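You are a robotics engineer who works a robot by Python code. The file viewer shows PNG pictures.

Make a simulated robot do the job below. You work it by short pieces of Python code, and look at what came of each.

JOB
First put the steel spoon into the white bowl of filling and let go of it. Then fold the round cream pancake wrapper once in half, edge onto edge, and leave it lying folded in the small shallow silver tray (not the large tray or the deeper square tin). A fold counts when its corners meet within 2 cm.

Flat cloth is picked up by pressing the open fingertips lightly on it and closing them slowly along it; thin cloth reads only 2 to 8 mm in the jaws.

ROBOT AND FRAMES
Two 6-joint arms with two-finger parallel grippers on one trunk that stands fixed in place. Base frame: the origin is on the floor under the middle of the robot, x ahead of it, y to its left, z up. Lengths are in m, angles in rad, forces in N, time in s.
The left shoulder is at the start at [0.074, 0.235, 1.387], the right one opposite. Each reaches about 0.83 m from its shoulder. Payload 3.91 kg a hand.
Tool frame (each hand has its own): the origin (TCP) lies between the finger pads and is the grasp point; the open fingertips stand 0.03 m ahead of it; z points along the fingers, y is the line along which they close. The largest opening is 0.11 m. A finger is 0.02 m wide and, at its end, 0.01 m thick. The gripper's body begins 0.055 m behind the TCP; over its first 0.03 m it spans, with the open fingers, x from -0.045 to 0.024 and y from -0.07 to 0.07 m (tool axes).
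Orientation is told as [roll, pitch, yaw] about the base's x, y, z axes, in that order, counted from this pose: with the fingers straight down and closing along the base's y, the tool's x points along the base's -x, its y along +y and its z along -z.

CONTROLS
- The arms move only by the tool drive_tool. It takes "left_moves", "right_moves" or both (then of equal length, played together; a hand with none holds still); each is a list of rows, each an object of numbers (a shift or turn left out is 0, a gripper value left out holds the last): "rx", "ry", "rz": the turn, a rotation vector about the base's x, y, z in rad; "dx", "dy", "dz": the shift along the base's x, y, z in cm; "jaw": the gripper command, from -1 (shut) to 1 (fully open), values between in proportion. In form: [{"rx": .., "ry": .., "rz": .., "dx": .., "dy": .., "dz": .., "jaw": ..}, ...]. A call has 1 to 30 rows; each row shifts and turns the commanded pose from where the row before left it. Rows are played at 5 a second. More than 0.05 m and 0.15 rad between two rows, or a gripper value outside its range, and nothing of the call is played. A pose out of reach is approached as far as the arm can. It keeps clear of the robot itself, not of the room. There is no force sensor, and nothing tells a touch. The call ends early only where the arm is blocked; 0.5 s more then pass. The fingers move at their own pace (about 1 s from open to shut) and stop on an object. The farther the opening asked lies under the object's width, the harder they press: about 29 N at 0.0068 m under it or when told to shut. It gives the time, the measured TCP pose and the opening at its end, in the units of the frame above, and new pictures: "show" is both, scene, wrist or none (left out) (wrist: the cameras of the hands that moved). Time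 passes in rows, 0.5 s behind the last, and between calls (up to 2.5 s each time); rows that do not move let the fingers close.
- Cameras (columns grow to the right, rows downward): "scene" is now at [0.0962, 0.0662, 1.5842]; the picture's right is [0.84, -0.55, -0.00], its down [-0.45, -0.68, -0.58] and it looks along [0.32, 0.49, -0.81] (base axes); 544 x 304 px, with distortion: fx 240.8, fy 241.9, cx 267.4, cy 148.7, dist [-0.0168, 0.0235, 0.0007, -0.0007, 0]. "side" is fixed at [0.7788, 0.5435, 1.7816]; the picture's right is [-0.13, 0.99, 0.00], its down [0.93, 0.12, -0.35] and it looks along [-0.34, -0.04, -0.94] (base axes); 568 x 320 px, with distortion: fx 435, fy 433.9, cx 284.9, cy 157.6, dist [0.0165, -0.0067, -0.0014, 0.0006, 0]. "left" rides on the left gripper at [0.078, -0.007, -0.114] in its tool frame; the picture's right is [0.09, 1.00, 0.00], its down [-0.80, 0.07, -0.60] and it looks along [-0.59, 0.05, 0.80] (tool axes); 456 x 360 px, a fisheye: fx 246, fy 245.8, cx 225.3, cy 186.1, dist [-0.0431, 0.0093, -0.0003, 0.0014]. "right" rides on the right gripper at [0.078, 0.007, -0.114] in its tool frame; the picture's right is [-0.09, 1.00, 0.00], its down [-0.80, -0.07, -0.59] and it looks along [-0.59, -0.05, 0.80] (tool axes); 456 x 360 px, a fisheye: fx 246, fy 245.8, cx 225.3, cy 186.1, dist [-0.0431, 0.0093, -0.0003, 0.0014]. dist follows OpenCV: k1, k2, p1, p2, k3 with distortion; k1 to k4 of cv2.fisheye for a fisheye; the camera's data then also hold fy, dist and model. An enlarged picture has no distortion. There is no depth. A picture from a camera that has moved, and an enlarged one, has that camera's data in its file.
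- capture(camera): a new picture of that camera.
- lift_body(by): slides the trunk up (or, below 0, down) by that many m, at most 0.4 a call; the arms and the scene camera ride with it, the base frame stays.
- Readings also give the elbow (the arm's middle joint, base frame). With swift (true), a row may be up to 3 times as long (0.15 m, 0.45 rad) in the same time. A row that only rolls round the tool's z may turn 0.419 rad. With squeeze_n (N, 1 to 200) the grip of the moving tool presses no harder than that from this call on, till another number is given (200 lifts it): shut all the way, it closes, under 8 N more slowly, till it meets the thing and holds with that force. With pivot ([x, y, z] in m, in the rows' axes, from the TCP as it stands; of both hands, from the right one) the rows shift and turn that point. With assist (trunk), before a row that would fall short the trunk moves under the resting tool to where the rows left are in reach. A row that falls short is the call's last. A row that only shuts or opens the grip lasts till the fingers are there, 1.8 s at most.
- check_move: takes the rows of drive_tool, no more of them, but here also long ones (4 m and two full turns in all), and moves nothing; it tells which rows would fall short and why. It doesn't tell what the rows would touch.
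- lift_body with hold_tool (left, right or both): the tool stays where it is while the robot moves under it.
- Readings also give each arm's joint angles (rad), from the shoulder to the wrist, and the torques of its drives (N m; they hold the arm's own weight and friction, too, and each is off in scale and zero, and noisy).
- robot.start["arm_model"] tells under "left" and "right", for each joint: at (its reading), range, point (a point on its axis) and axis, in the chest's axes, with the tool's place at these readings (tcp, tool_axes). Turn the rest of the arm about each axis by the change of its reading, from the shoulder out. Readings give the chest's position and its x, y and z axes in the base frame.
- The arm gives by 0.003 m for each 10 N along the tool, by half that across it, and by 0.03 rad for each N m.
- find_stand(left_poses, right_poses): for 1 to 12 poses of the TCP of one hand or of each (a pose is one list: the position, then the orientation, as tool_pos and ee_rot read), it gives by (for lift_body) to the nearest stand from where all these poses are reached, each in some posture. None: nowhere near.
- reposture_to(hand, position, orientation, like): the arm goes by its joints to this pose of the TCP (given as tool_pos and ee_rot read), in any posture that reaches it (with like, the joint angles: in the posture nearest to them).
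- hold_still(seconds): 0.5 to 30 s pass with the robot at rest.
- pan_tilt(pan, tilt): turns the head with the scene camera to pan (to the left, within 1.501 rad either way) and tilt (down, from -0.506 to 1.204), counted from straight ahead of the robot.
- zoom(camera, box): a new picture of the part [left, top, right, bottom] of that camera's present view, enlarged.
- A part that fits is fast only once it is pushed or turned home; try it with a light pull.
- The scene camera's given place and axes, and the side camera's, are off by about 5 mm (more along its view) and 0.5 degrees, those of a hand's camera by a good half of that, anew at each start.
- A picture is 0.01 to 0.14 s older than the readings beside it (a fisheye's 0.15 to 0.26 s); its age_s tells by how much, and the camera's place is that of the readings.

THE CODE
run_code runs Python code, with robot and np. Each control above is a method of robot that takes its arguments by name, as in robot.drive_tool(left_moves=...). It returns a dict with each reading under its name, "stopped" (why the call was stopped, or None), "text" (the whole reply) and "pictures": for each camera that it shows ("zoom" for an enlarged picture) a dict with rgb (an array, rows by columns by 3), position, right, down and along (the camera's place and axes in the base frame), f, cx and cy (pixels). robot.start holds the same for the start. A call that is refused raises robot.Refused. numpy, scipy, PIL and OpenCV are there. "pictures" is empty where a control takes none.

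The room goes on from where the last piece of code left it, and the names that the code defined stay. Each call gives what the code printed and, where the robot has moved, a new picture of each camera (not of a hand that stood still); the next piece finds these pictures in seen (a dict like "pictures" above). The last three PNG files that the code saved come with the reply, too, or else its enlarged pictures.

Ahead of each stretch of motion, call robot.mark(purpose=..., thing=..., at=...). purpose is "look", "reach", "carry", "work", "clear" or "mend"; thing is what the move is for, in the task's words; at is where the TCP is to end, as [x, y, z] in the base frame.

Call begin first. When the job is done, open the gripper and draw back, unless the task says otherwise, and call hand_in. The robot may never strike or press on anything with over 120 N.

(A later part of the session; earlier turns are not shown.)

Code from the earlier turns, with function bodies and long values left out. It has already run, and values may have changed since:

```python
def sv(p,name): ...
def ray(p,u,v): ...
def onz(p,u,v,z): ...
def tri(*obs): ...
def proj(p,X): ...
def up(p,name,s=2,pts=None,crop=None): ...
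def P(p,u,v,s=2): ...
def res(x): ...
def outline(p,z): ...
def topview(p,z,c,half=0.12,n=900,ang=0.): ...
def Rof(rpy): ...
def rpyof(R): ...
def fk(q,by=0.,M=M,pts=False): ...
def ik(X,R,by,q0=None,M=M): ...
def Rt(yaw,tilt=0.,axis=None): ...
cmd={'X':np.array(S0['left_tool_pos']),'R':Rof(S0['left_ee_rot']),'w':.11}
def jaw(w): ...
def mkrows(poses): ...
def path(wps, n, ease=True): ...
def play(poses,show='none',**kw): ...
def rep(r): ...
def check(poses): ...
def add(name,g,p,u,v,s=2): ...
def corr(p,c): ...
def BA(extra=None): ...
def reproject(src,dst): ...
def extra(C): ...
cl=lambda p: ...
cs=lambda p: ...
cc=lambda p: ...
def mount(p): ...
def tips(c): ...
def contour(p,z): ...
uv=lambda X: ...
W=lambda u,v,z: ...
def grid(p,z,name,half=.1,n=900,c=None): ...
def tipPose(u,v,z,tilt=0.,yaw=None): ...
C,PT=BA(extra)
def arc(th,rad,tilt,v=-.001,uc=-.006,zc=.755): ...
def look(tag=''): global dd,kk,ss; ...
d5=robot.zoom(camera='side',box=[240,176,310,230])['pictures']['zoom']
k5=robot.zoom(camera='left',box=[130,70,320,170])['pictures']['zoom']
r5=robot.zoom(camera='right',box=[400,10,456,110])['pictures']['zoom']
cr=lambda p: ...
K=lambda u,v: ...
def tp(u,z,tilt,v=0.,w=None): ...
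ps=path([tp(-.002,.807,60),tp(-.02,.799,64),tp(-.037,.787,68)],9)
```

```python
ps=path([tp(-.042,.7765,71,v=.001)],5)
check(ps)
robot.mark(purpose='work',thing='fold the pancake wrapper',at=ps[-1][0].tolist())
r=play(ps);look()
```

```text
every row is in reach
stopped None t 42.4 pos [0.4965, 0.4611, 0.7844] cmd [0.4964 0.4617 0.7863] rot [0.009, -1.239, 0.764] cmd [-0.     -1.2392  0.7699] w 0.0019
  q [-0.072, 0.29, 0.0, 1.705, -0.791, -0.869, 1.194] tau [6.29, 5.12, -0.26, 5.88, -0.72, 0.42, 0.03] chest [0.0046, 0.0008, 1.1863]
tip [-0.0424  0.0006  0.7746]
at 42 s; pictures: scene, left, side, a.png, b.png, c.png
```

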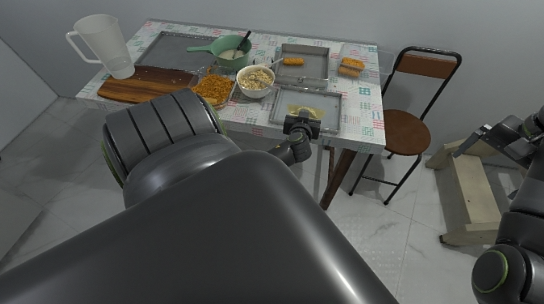

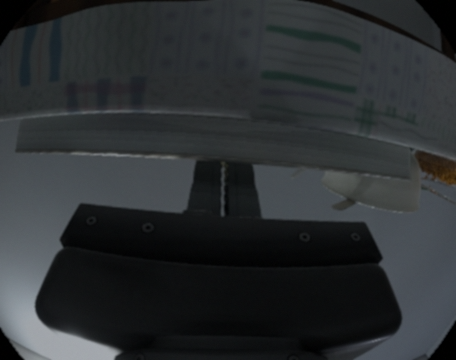

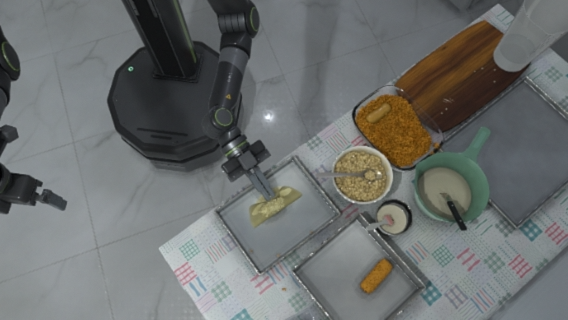

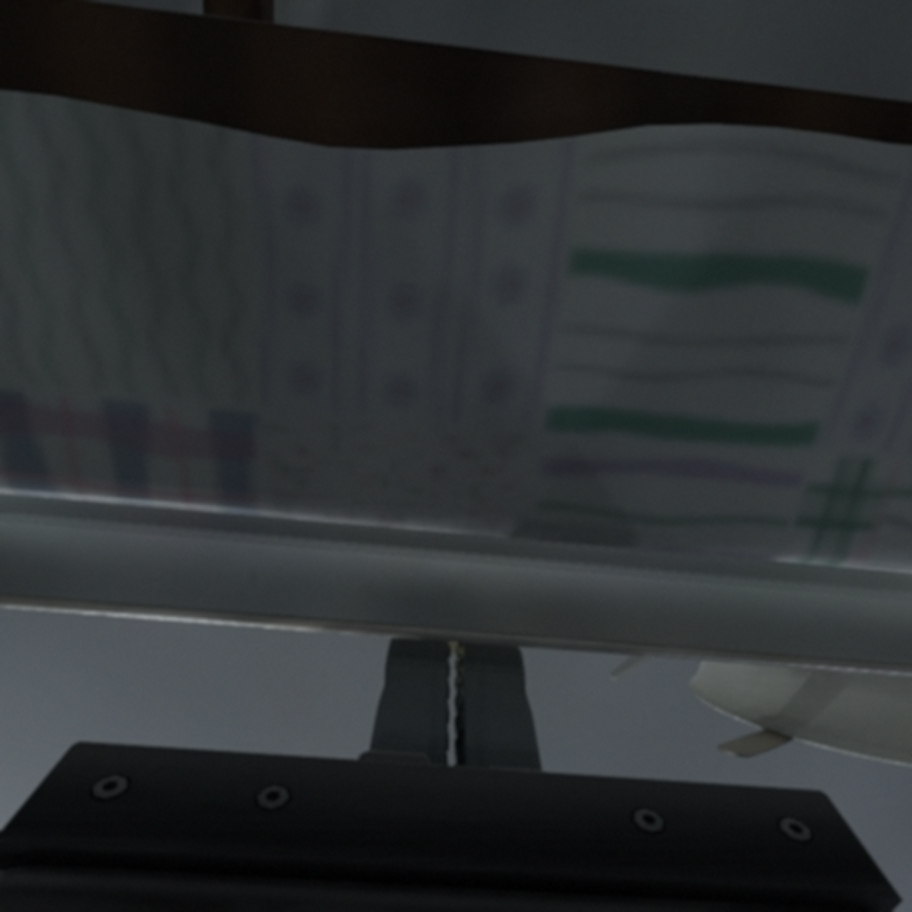

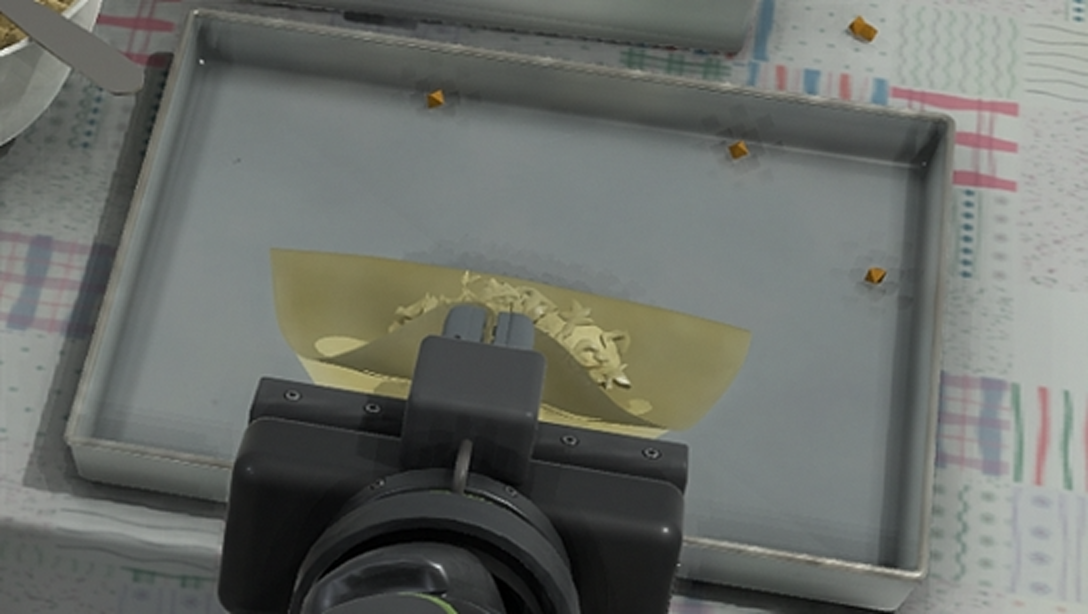

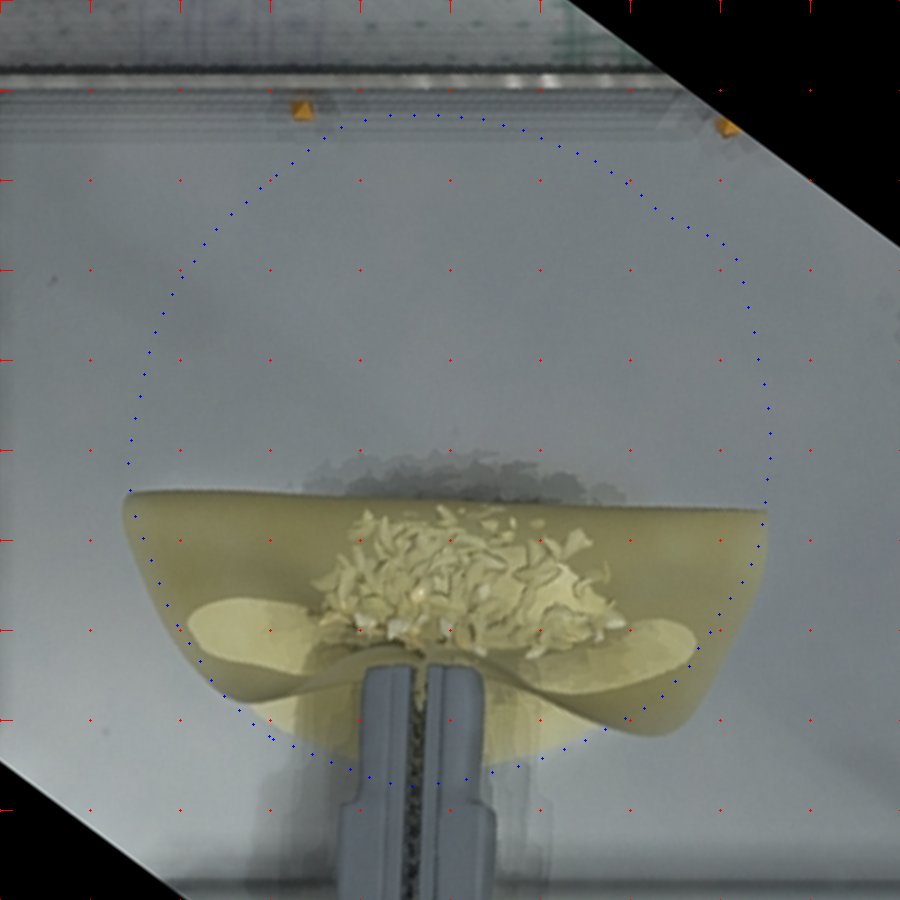

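```python
d6=robot.zoom(camera='side',box=[240,176,310,230])['pictures']['zoom']
s6=robot.zoom(camera='scene',box=[286,98,328,124])['pictures']['zoom']
r6=robot.zoom(camera='right',box=[436,50,456,90])['pictures']['zoom']
up(d6,'a.png');up(s6,'b.png');up(r6,'c.png')
```

```text
at 42 s; pictures: a.png, b.png, c.png
```

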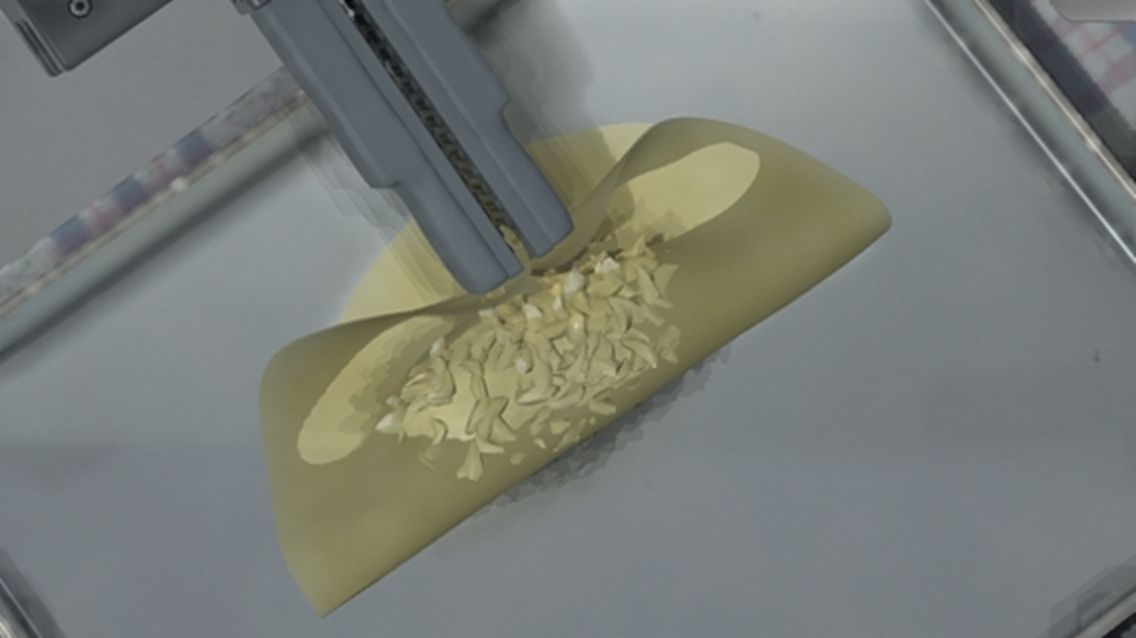

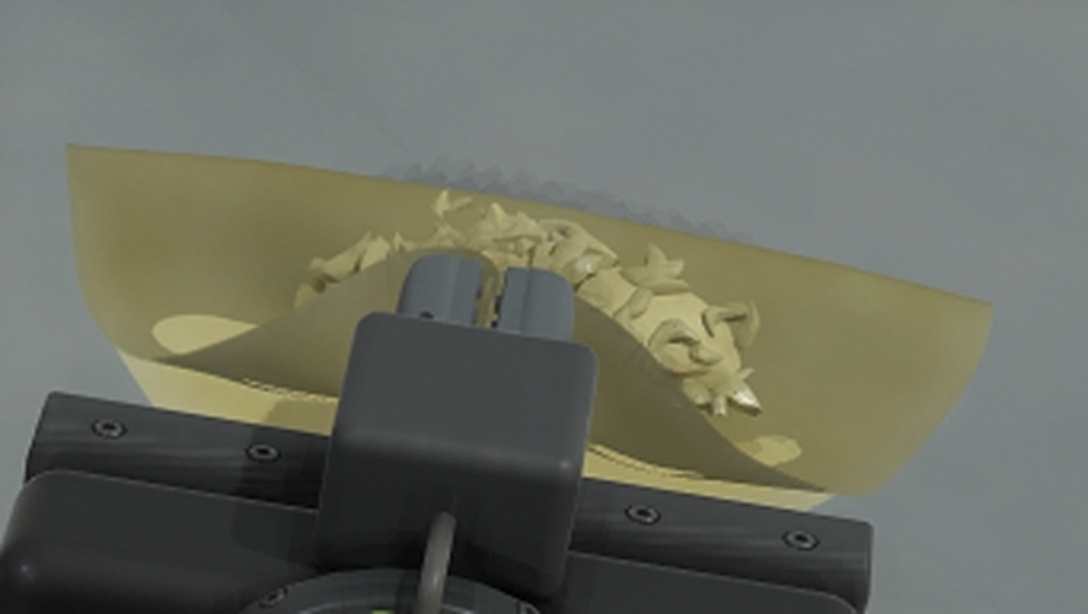

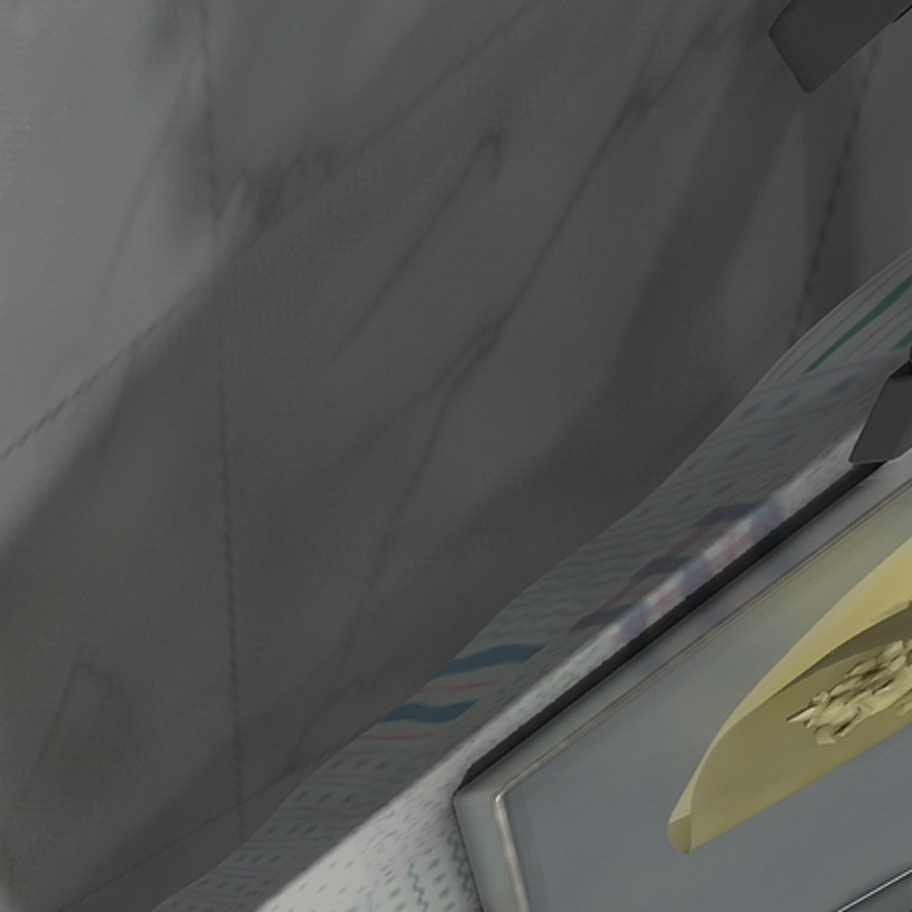

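```python
ps=path([tp(-.036,.784,71,v=.0),tp(-.026,.787,71,v=-.001)],6)
check(ps)
robot.mark(purpose='mend',thing='pancake wrapper, centre the crease',at=ps[-1][0].tolist())
r=play(ps);look()
```

```text
every row is in reach
stopped None t 44.0 pos [0.5079, 0.4695, 0.7967] cmd [0.5093 0.4714 0.7968] rot [0.007, -1.239, 0.766] cmd [-0.     -1.2392  0.7699] w 0.0019
  q [-0.038, 0.323, 0.0, 1.7, -0.742, -0.894, 1.169] tau [7.33, 6.11, -0.2, 6.17, -0.59, 0.3, -0.04] chest [0.0047, 0.001, 1.1863]
tip [-0.0283 -0.0013  0.7869]
at 44 s; pictures: scene, left, side, a.png, b.png, c.png
```

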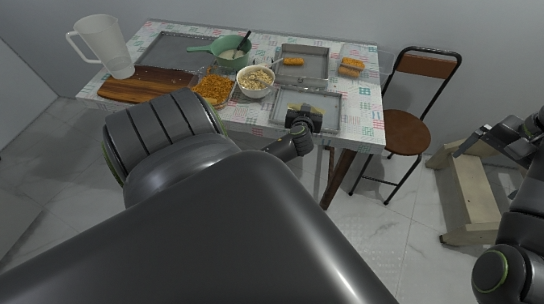

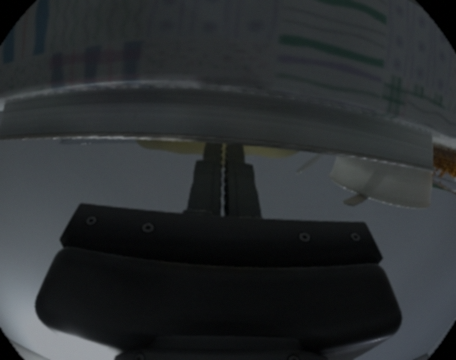

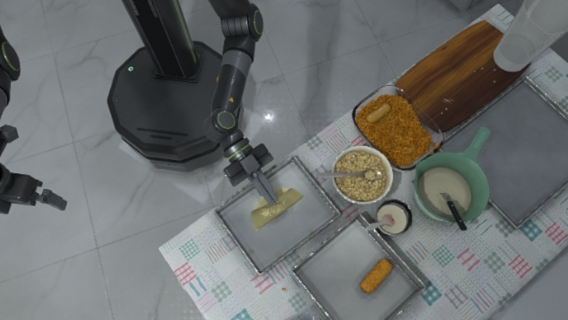

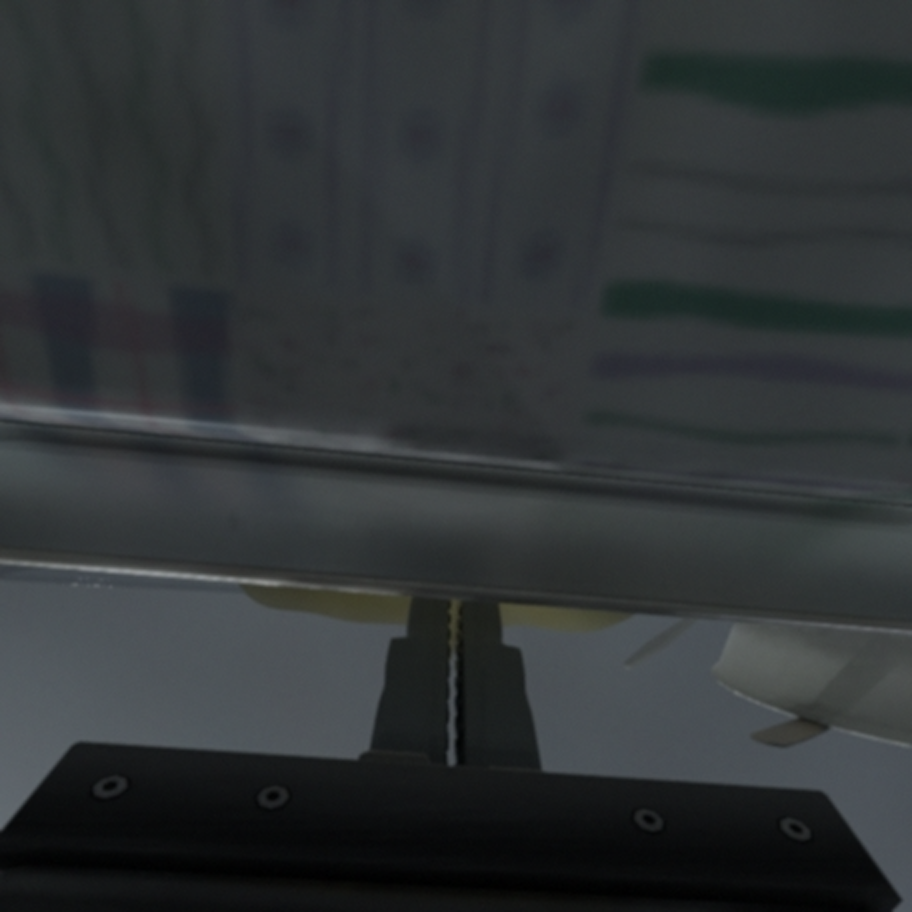

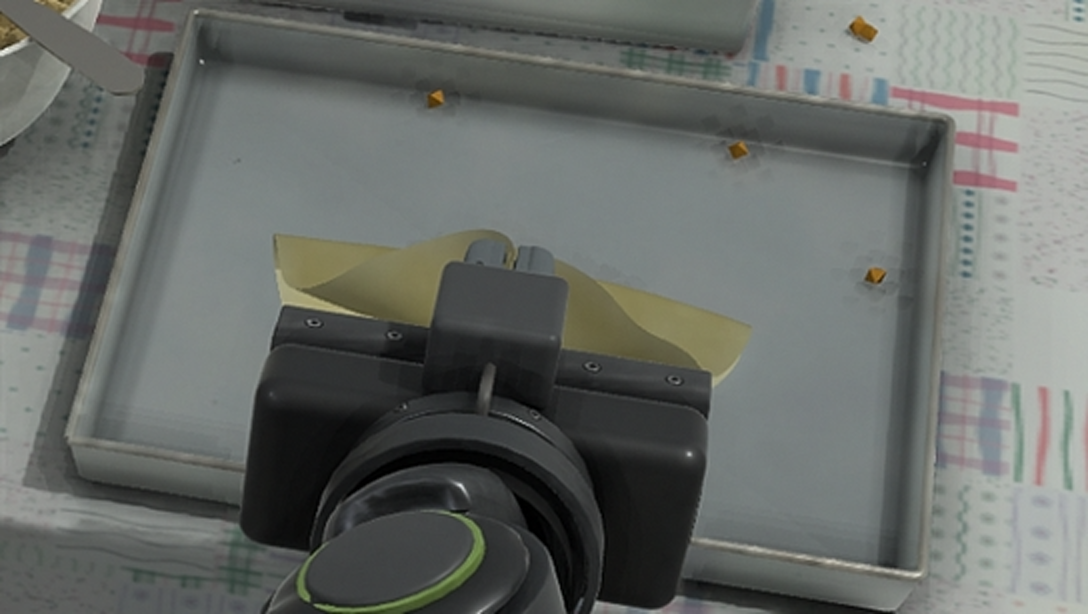

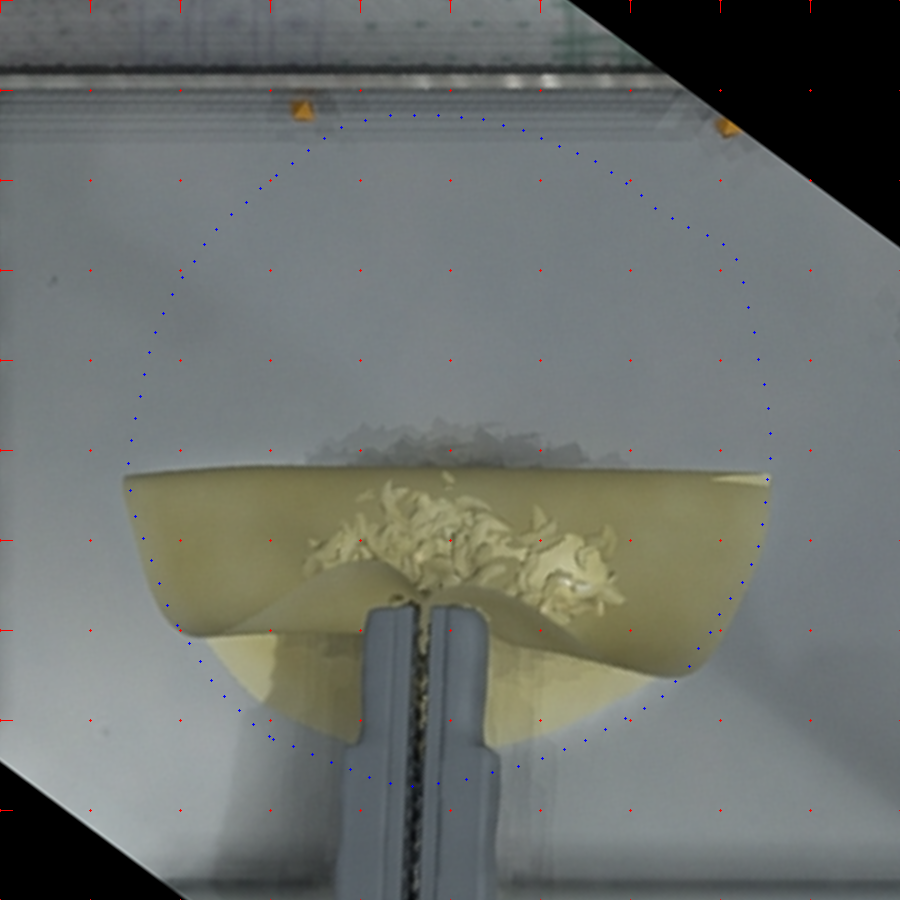

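```python
ps=path([tp(-.021,.803,69),tp(-.004,.814,67),tp(.014,.811,65),tp(.017,.802,65),tp(.003,.797,68),tp(-.014,.790,71)],17)
check(ps)
robot.mark(purpose='mend',thing='pancake wrapper, centre the crease',at=ps[-1][0].tolist())
r=play(ps);look()
```

```text
every row is in reach
stopped None t 47.9 pos [0.5173, 0.4796, 0.7992] cmd [0.5172 0.4805 0.7998] rot [-0.011, -1.238, 0.783] cmd [-0.     -1.2392  0.7699] w 0.0019
  q [-0.014, 0.351, 0.0, 1.674, -0.716, -0.892, 1.178] tau [6.97, 5.79, -0.25, 6.14, -0.75, 0.29, -0.03] chest [0.0048, 0.0011, 1.1863]
tip [-0.0146 -0.0006  0.7894]
at 48 s; pictures: scene, left, side, a.png, b.png, c.png
```

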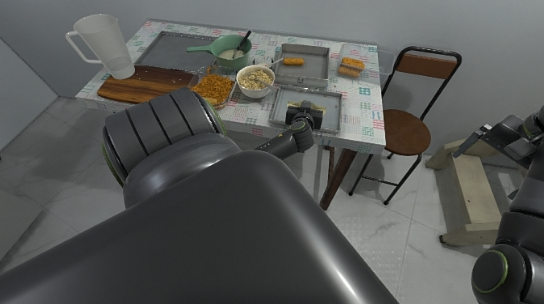

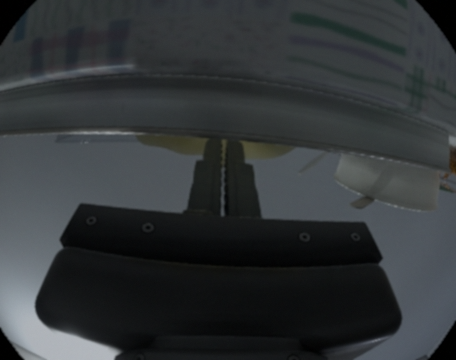

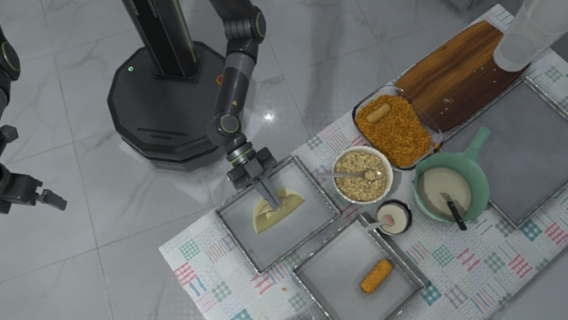

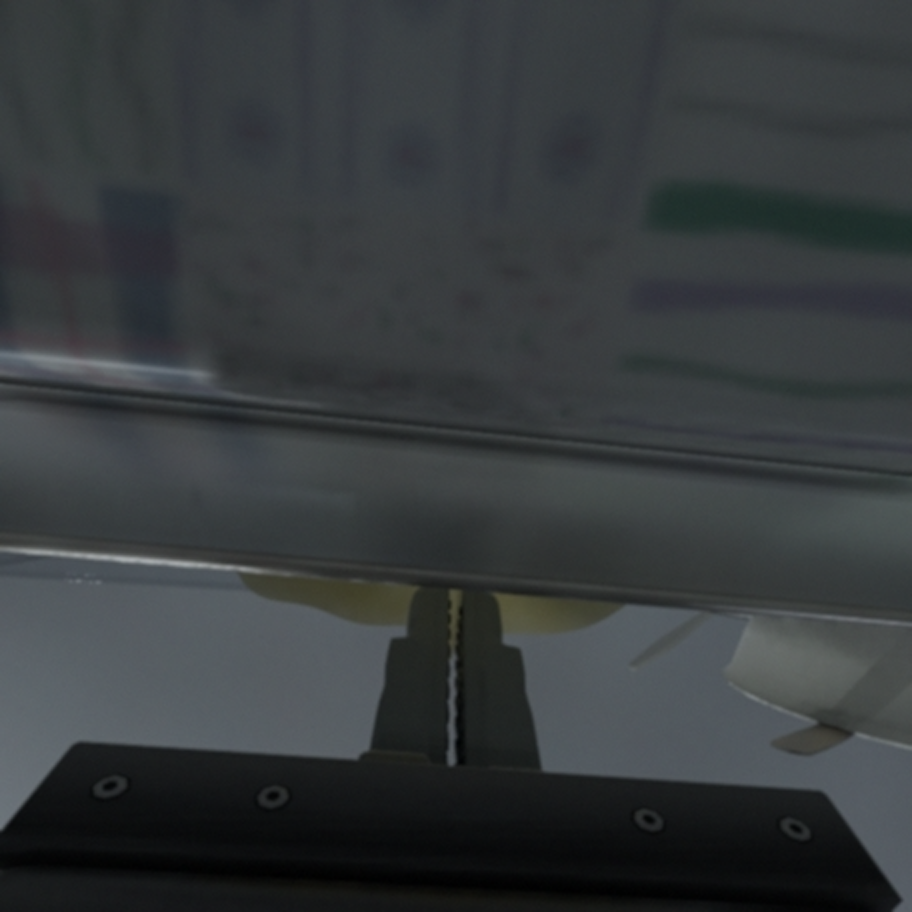

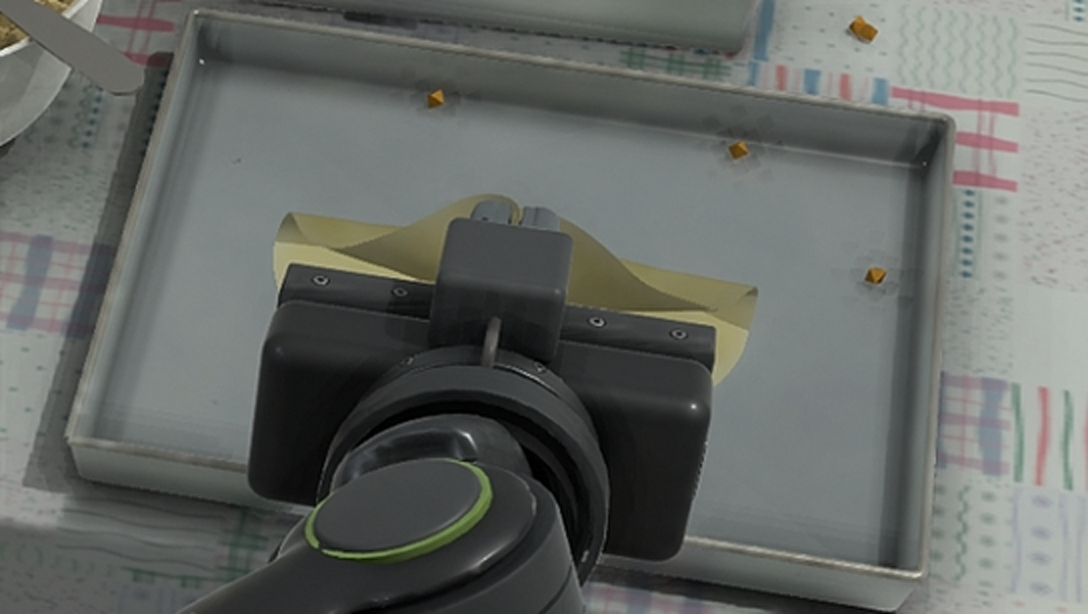

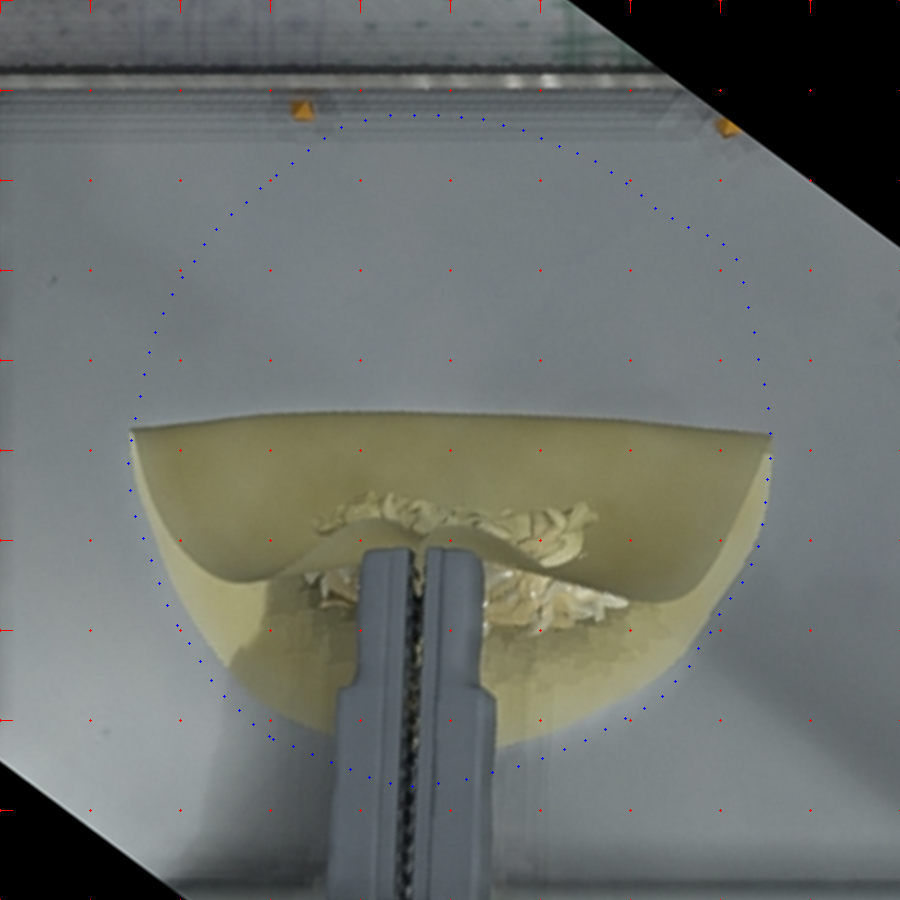

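```python
ps=path([tp(-.0245,.786,72,v=-.0005)],4)
robot.mark(purpose='work',thing='fold the pancake wrapper',at=ps[-1][0].tolist())
r=play(ps);look()
r6=robot.zoom(camera='right',box=[436,50,456,90])['pictures']['zoom'];up(r6,'a.png',s=4,crop=(256,256,456,456))
```

```text
stopped None t 49.6 pos [0.5096, 0.4726, 0.7946] cmd [0.5099 0.4727 0.7953] rot [0.01, -1.26, 0.765] cmd [-0.     -1.2566  0.7699] w 0.0019
  q [-0.037, 0.319, 0.0, 1.681, -0.784, -0.873, 1.204] tau [6.55, 5.45, -0.25, 5.66, -0.64, 0.4, 0.03] chest [0.0047, 0.001, 1.1863]
tip [-0.0248 -0.0002  0.7854]
at 50 s; pictures: scene, left, side, b.png, c.png, a.png
```

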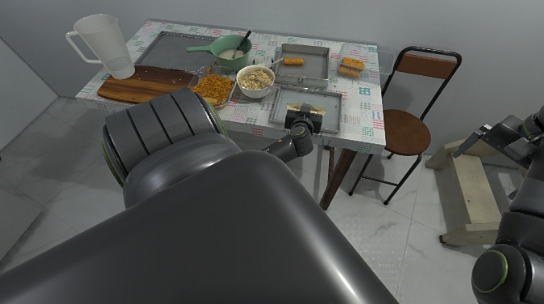

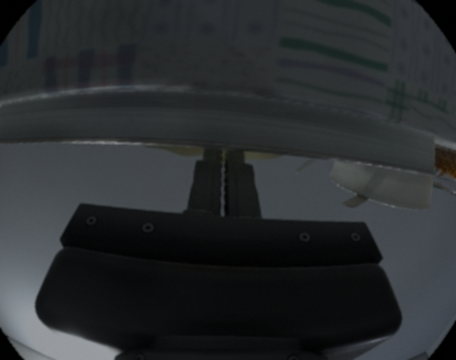

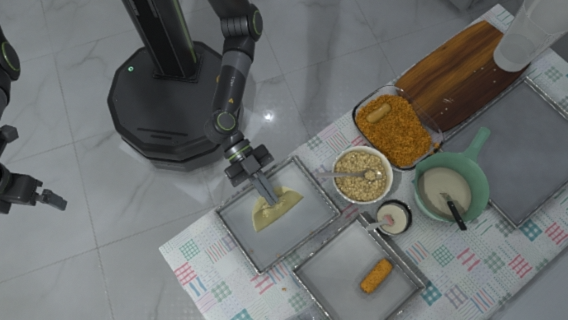

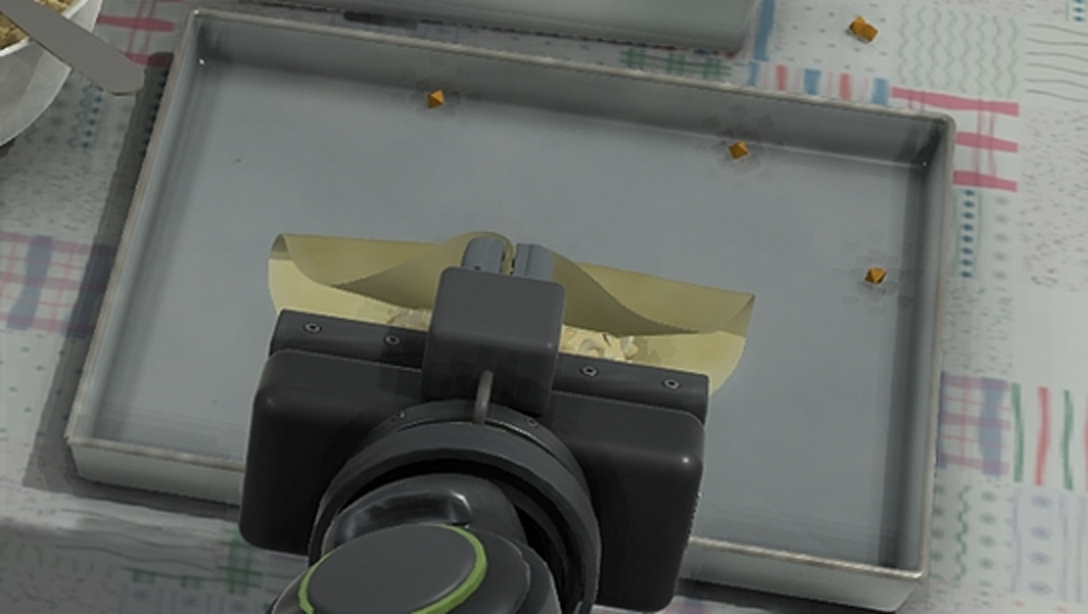

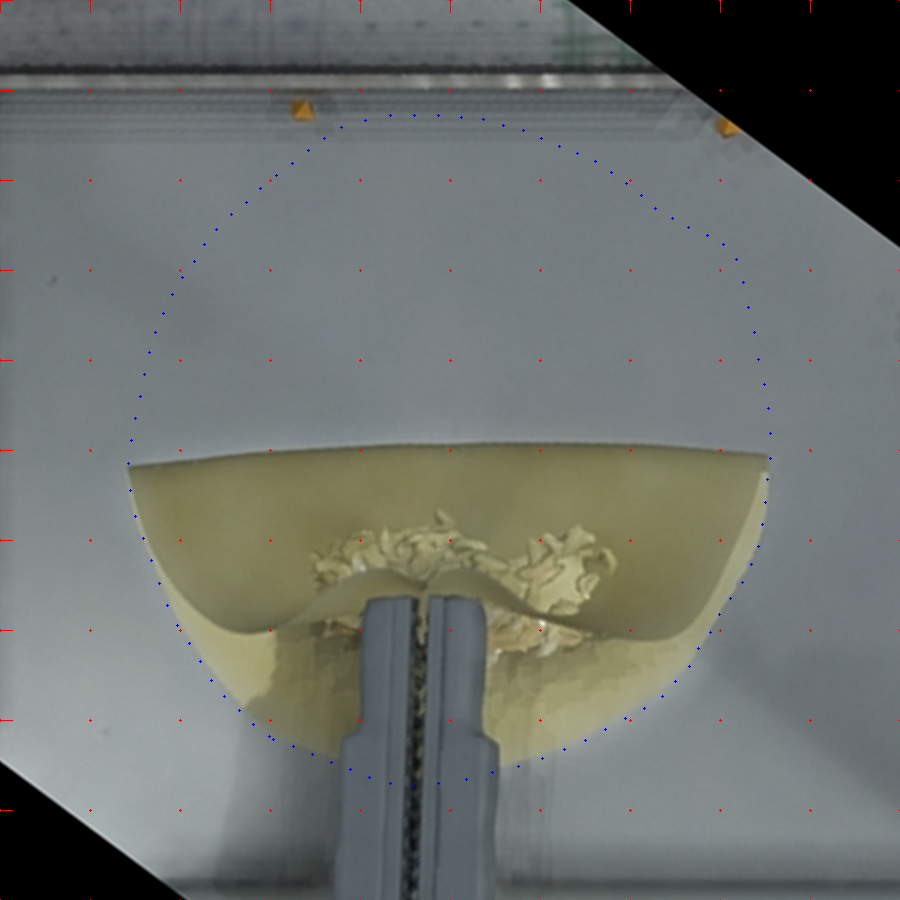

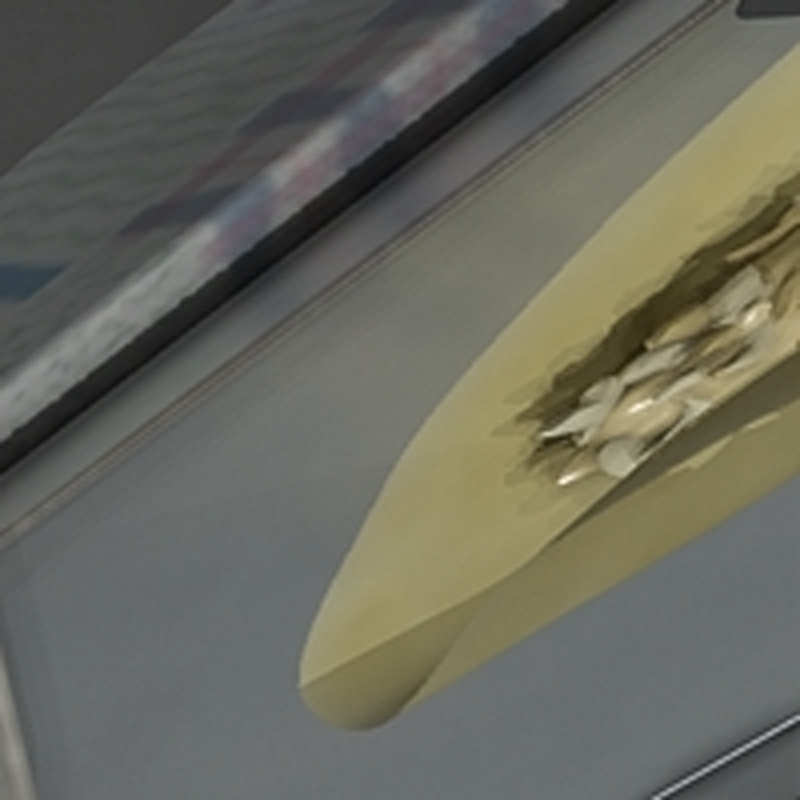

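```python
ps=path([tp(-.0315,.7815,73,v=-.0005)],4)
robot.mark(purpose='work',thing='fold the pancake wrapper',at=ps[-1][0].tolist())
r=play(ps);look()
r6=robot.zoom(camera='right',box=[436,50,456,90])['pictures']['zoom'];up(r6,'a.png',s=4,crop=(256,256,456,456))
```

```text
stopped None t 50.6 pos [0.5059, 0.4671, 0.7899] cmd [0.5048 0.4677 0.7903] rot [-0.007, -1.28, 0.78] cmd [-0.     -1.2741  0.7699] w 0.0019
  q [-0.052, 0.297, 0.0, 1.672, -0.841, -0.85, 1.243] tau [5.93, 4.73, -0.22, 5.46, -0.51, 0.33, 0.01] chest [0.0044, 0.0008, 1.1863]
tip [-0.0311 -0.0016  0.7813]
at 51 s; pictures: scene, left, side, b.png, c.png, a.png
```

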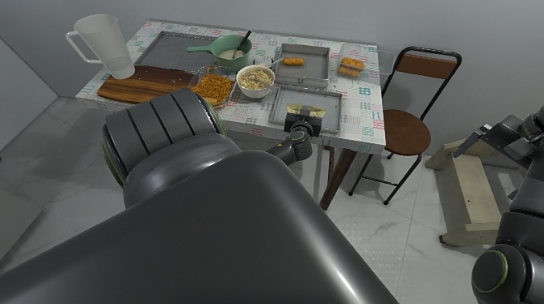

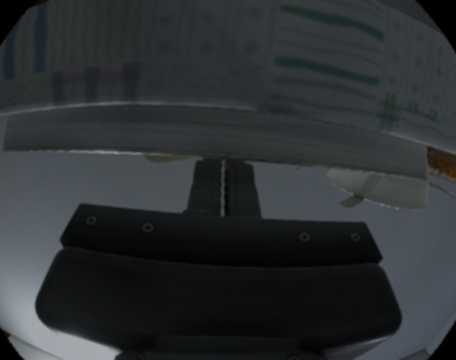

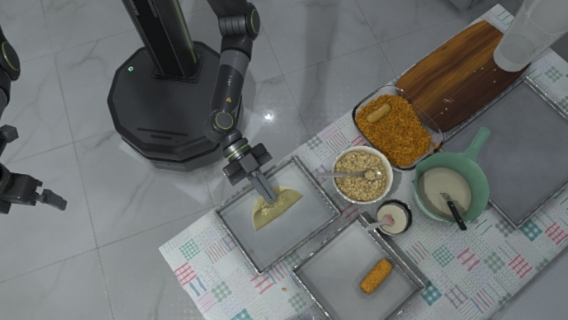

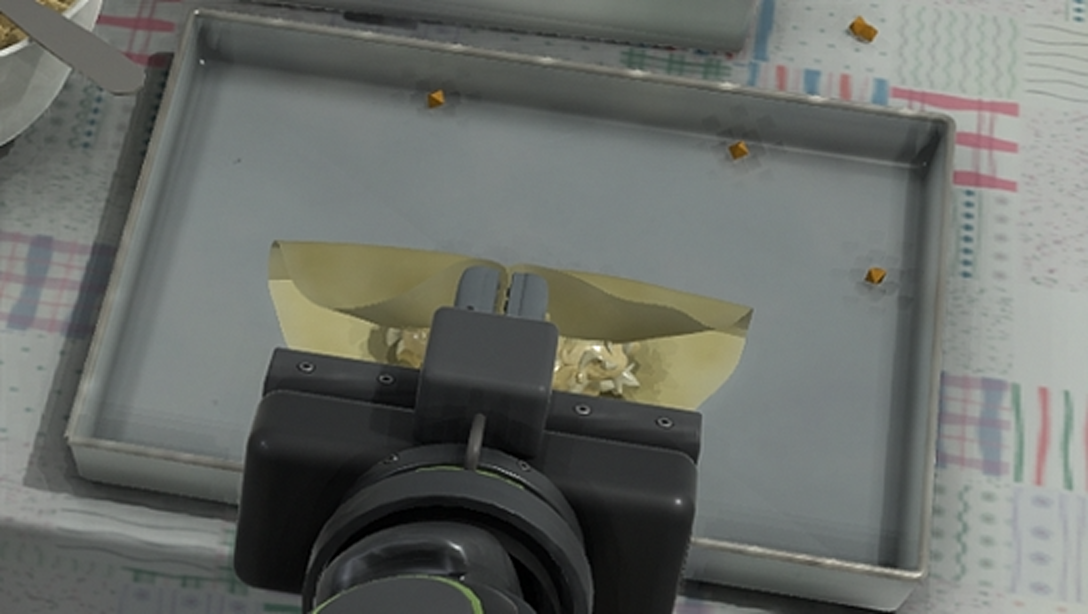

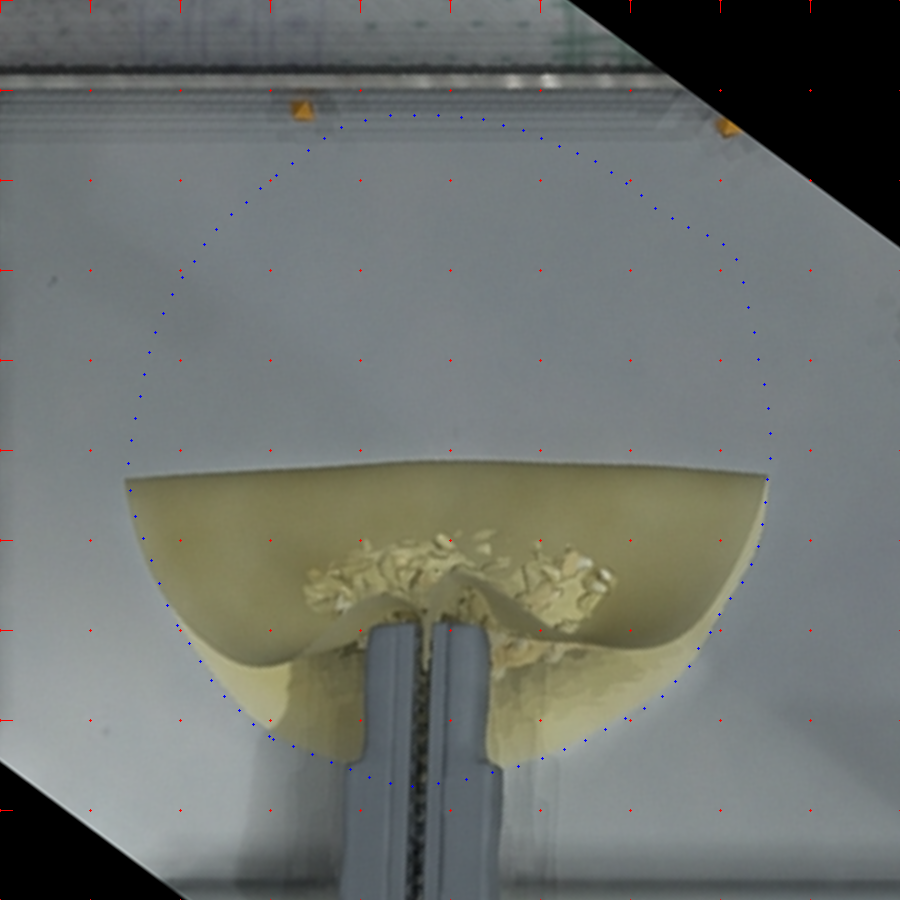

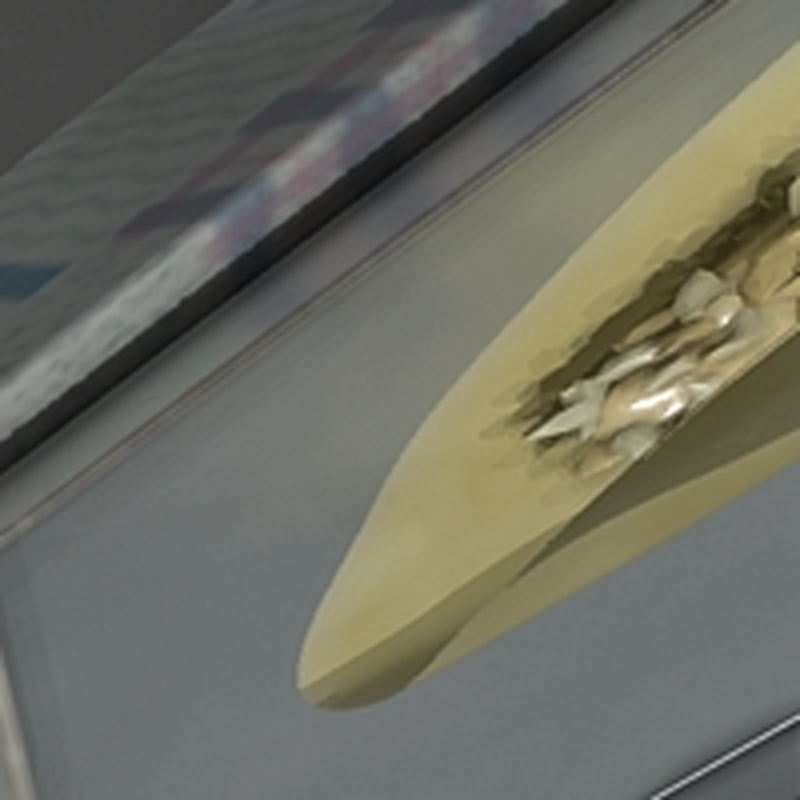

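```python
X0_,R0_,_=tp(-.0315,.7815,73,v=-.0005)
ps=[(cmd['X'],cmd['R'],.014)]+path([tp(-.055,.784,72,w=.028),tp(-.085,.797,68,w=.04),tp(-.115,.835,55,w=.05)],11)
ps=[ps[0]]+[(X,R,max(w,.014+.004*(i+1)) if i<9 else .05) for i,(X,R,w) in enumerate(ps[1:])]
print([round(p[2],4) for p in ps])
check(ps)
robot.mark(purpose='clear',thing='pancake wrapper',at=ps[-1][0].tolist())
r=play(ps);look()
```

```text
[0.014, 0.018, 0.022, 0.0284, 0.0325, 0.0368, 0.0407, 0.043, 0.046, 0.05, 0.05, 0.05]
every row is in reach
stopped None t 58.3 pos [0.4461, 0.4116, 0.8518] cmd [0.4474 0.4128 0.8522] rot [0.0, -0.966, 0.771] cmd [ 0.     -0.9599  0.7699] w 0.0504
  q [-0.096, 0.293, 0.0, 2.145, -0.407, -1.37, 0.82] tau [5.04, 3.83, -0.31, 5.66, -0.67, 0.53, 0.0] chest [0.0045, 0.0008, 1.1863]
tip [-0.1167  0.0001  0.8347]
at 58 s; pictures: scene, left, side, a.png, b.png, c.png
```

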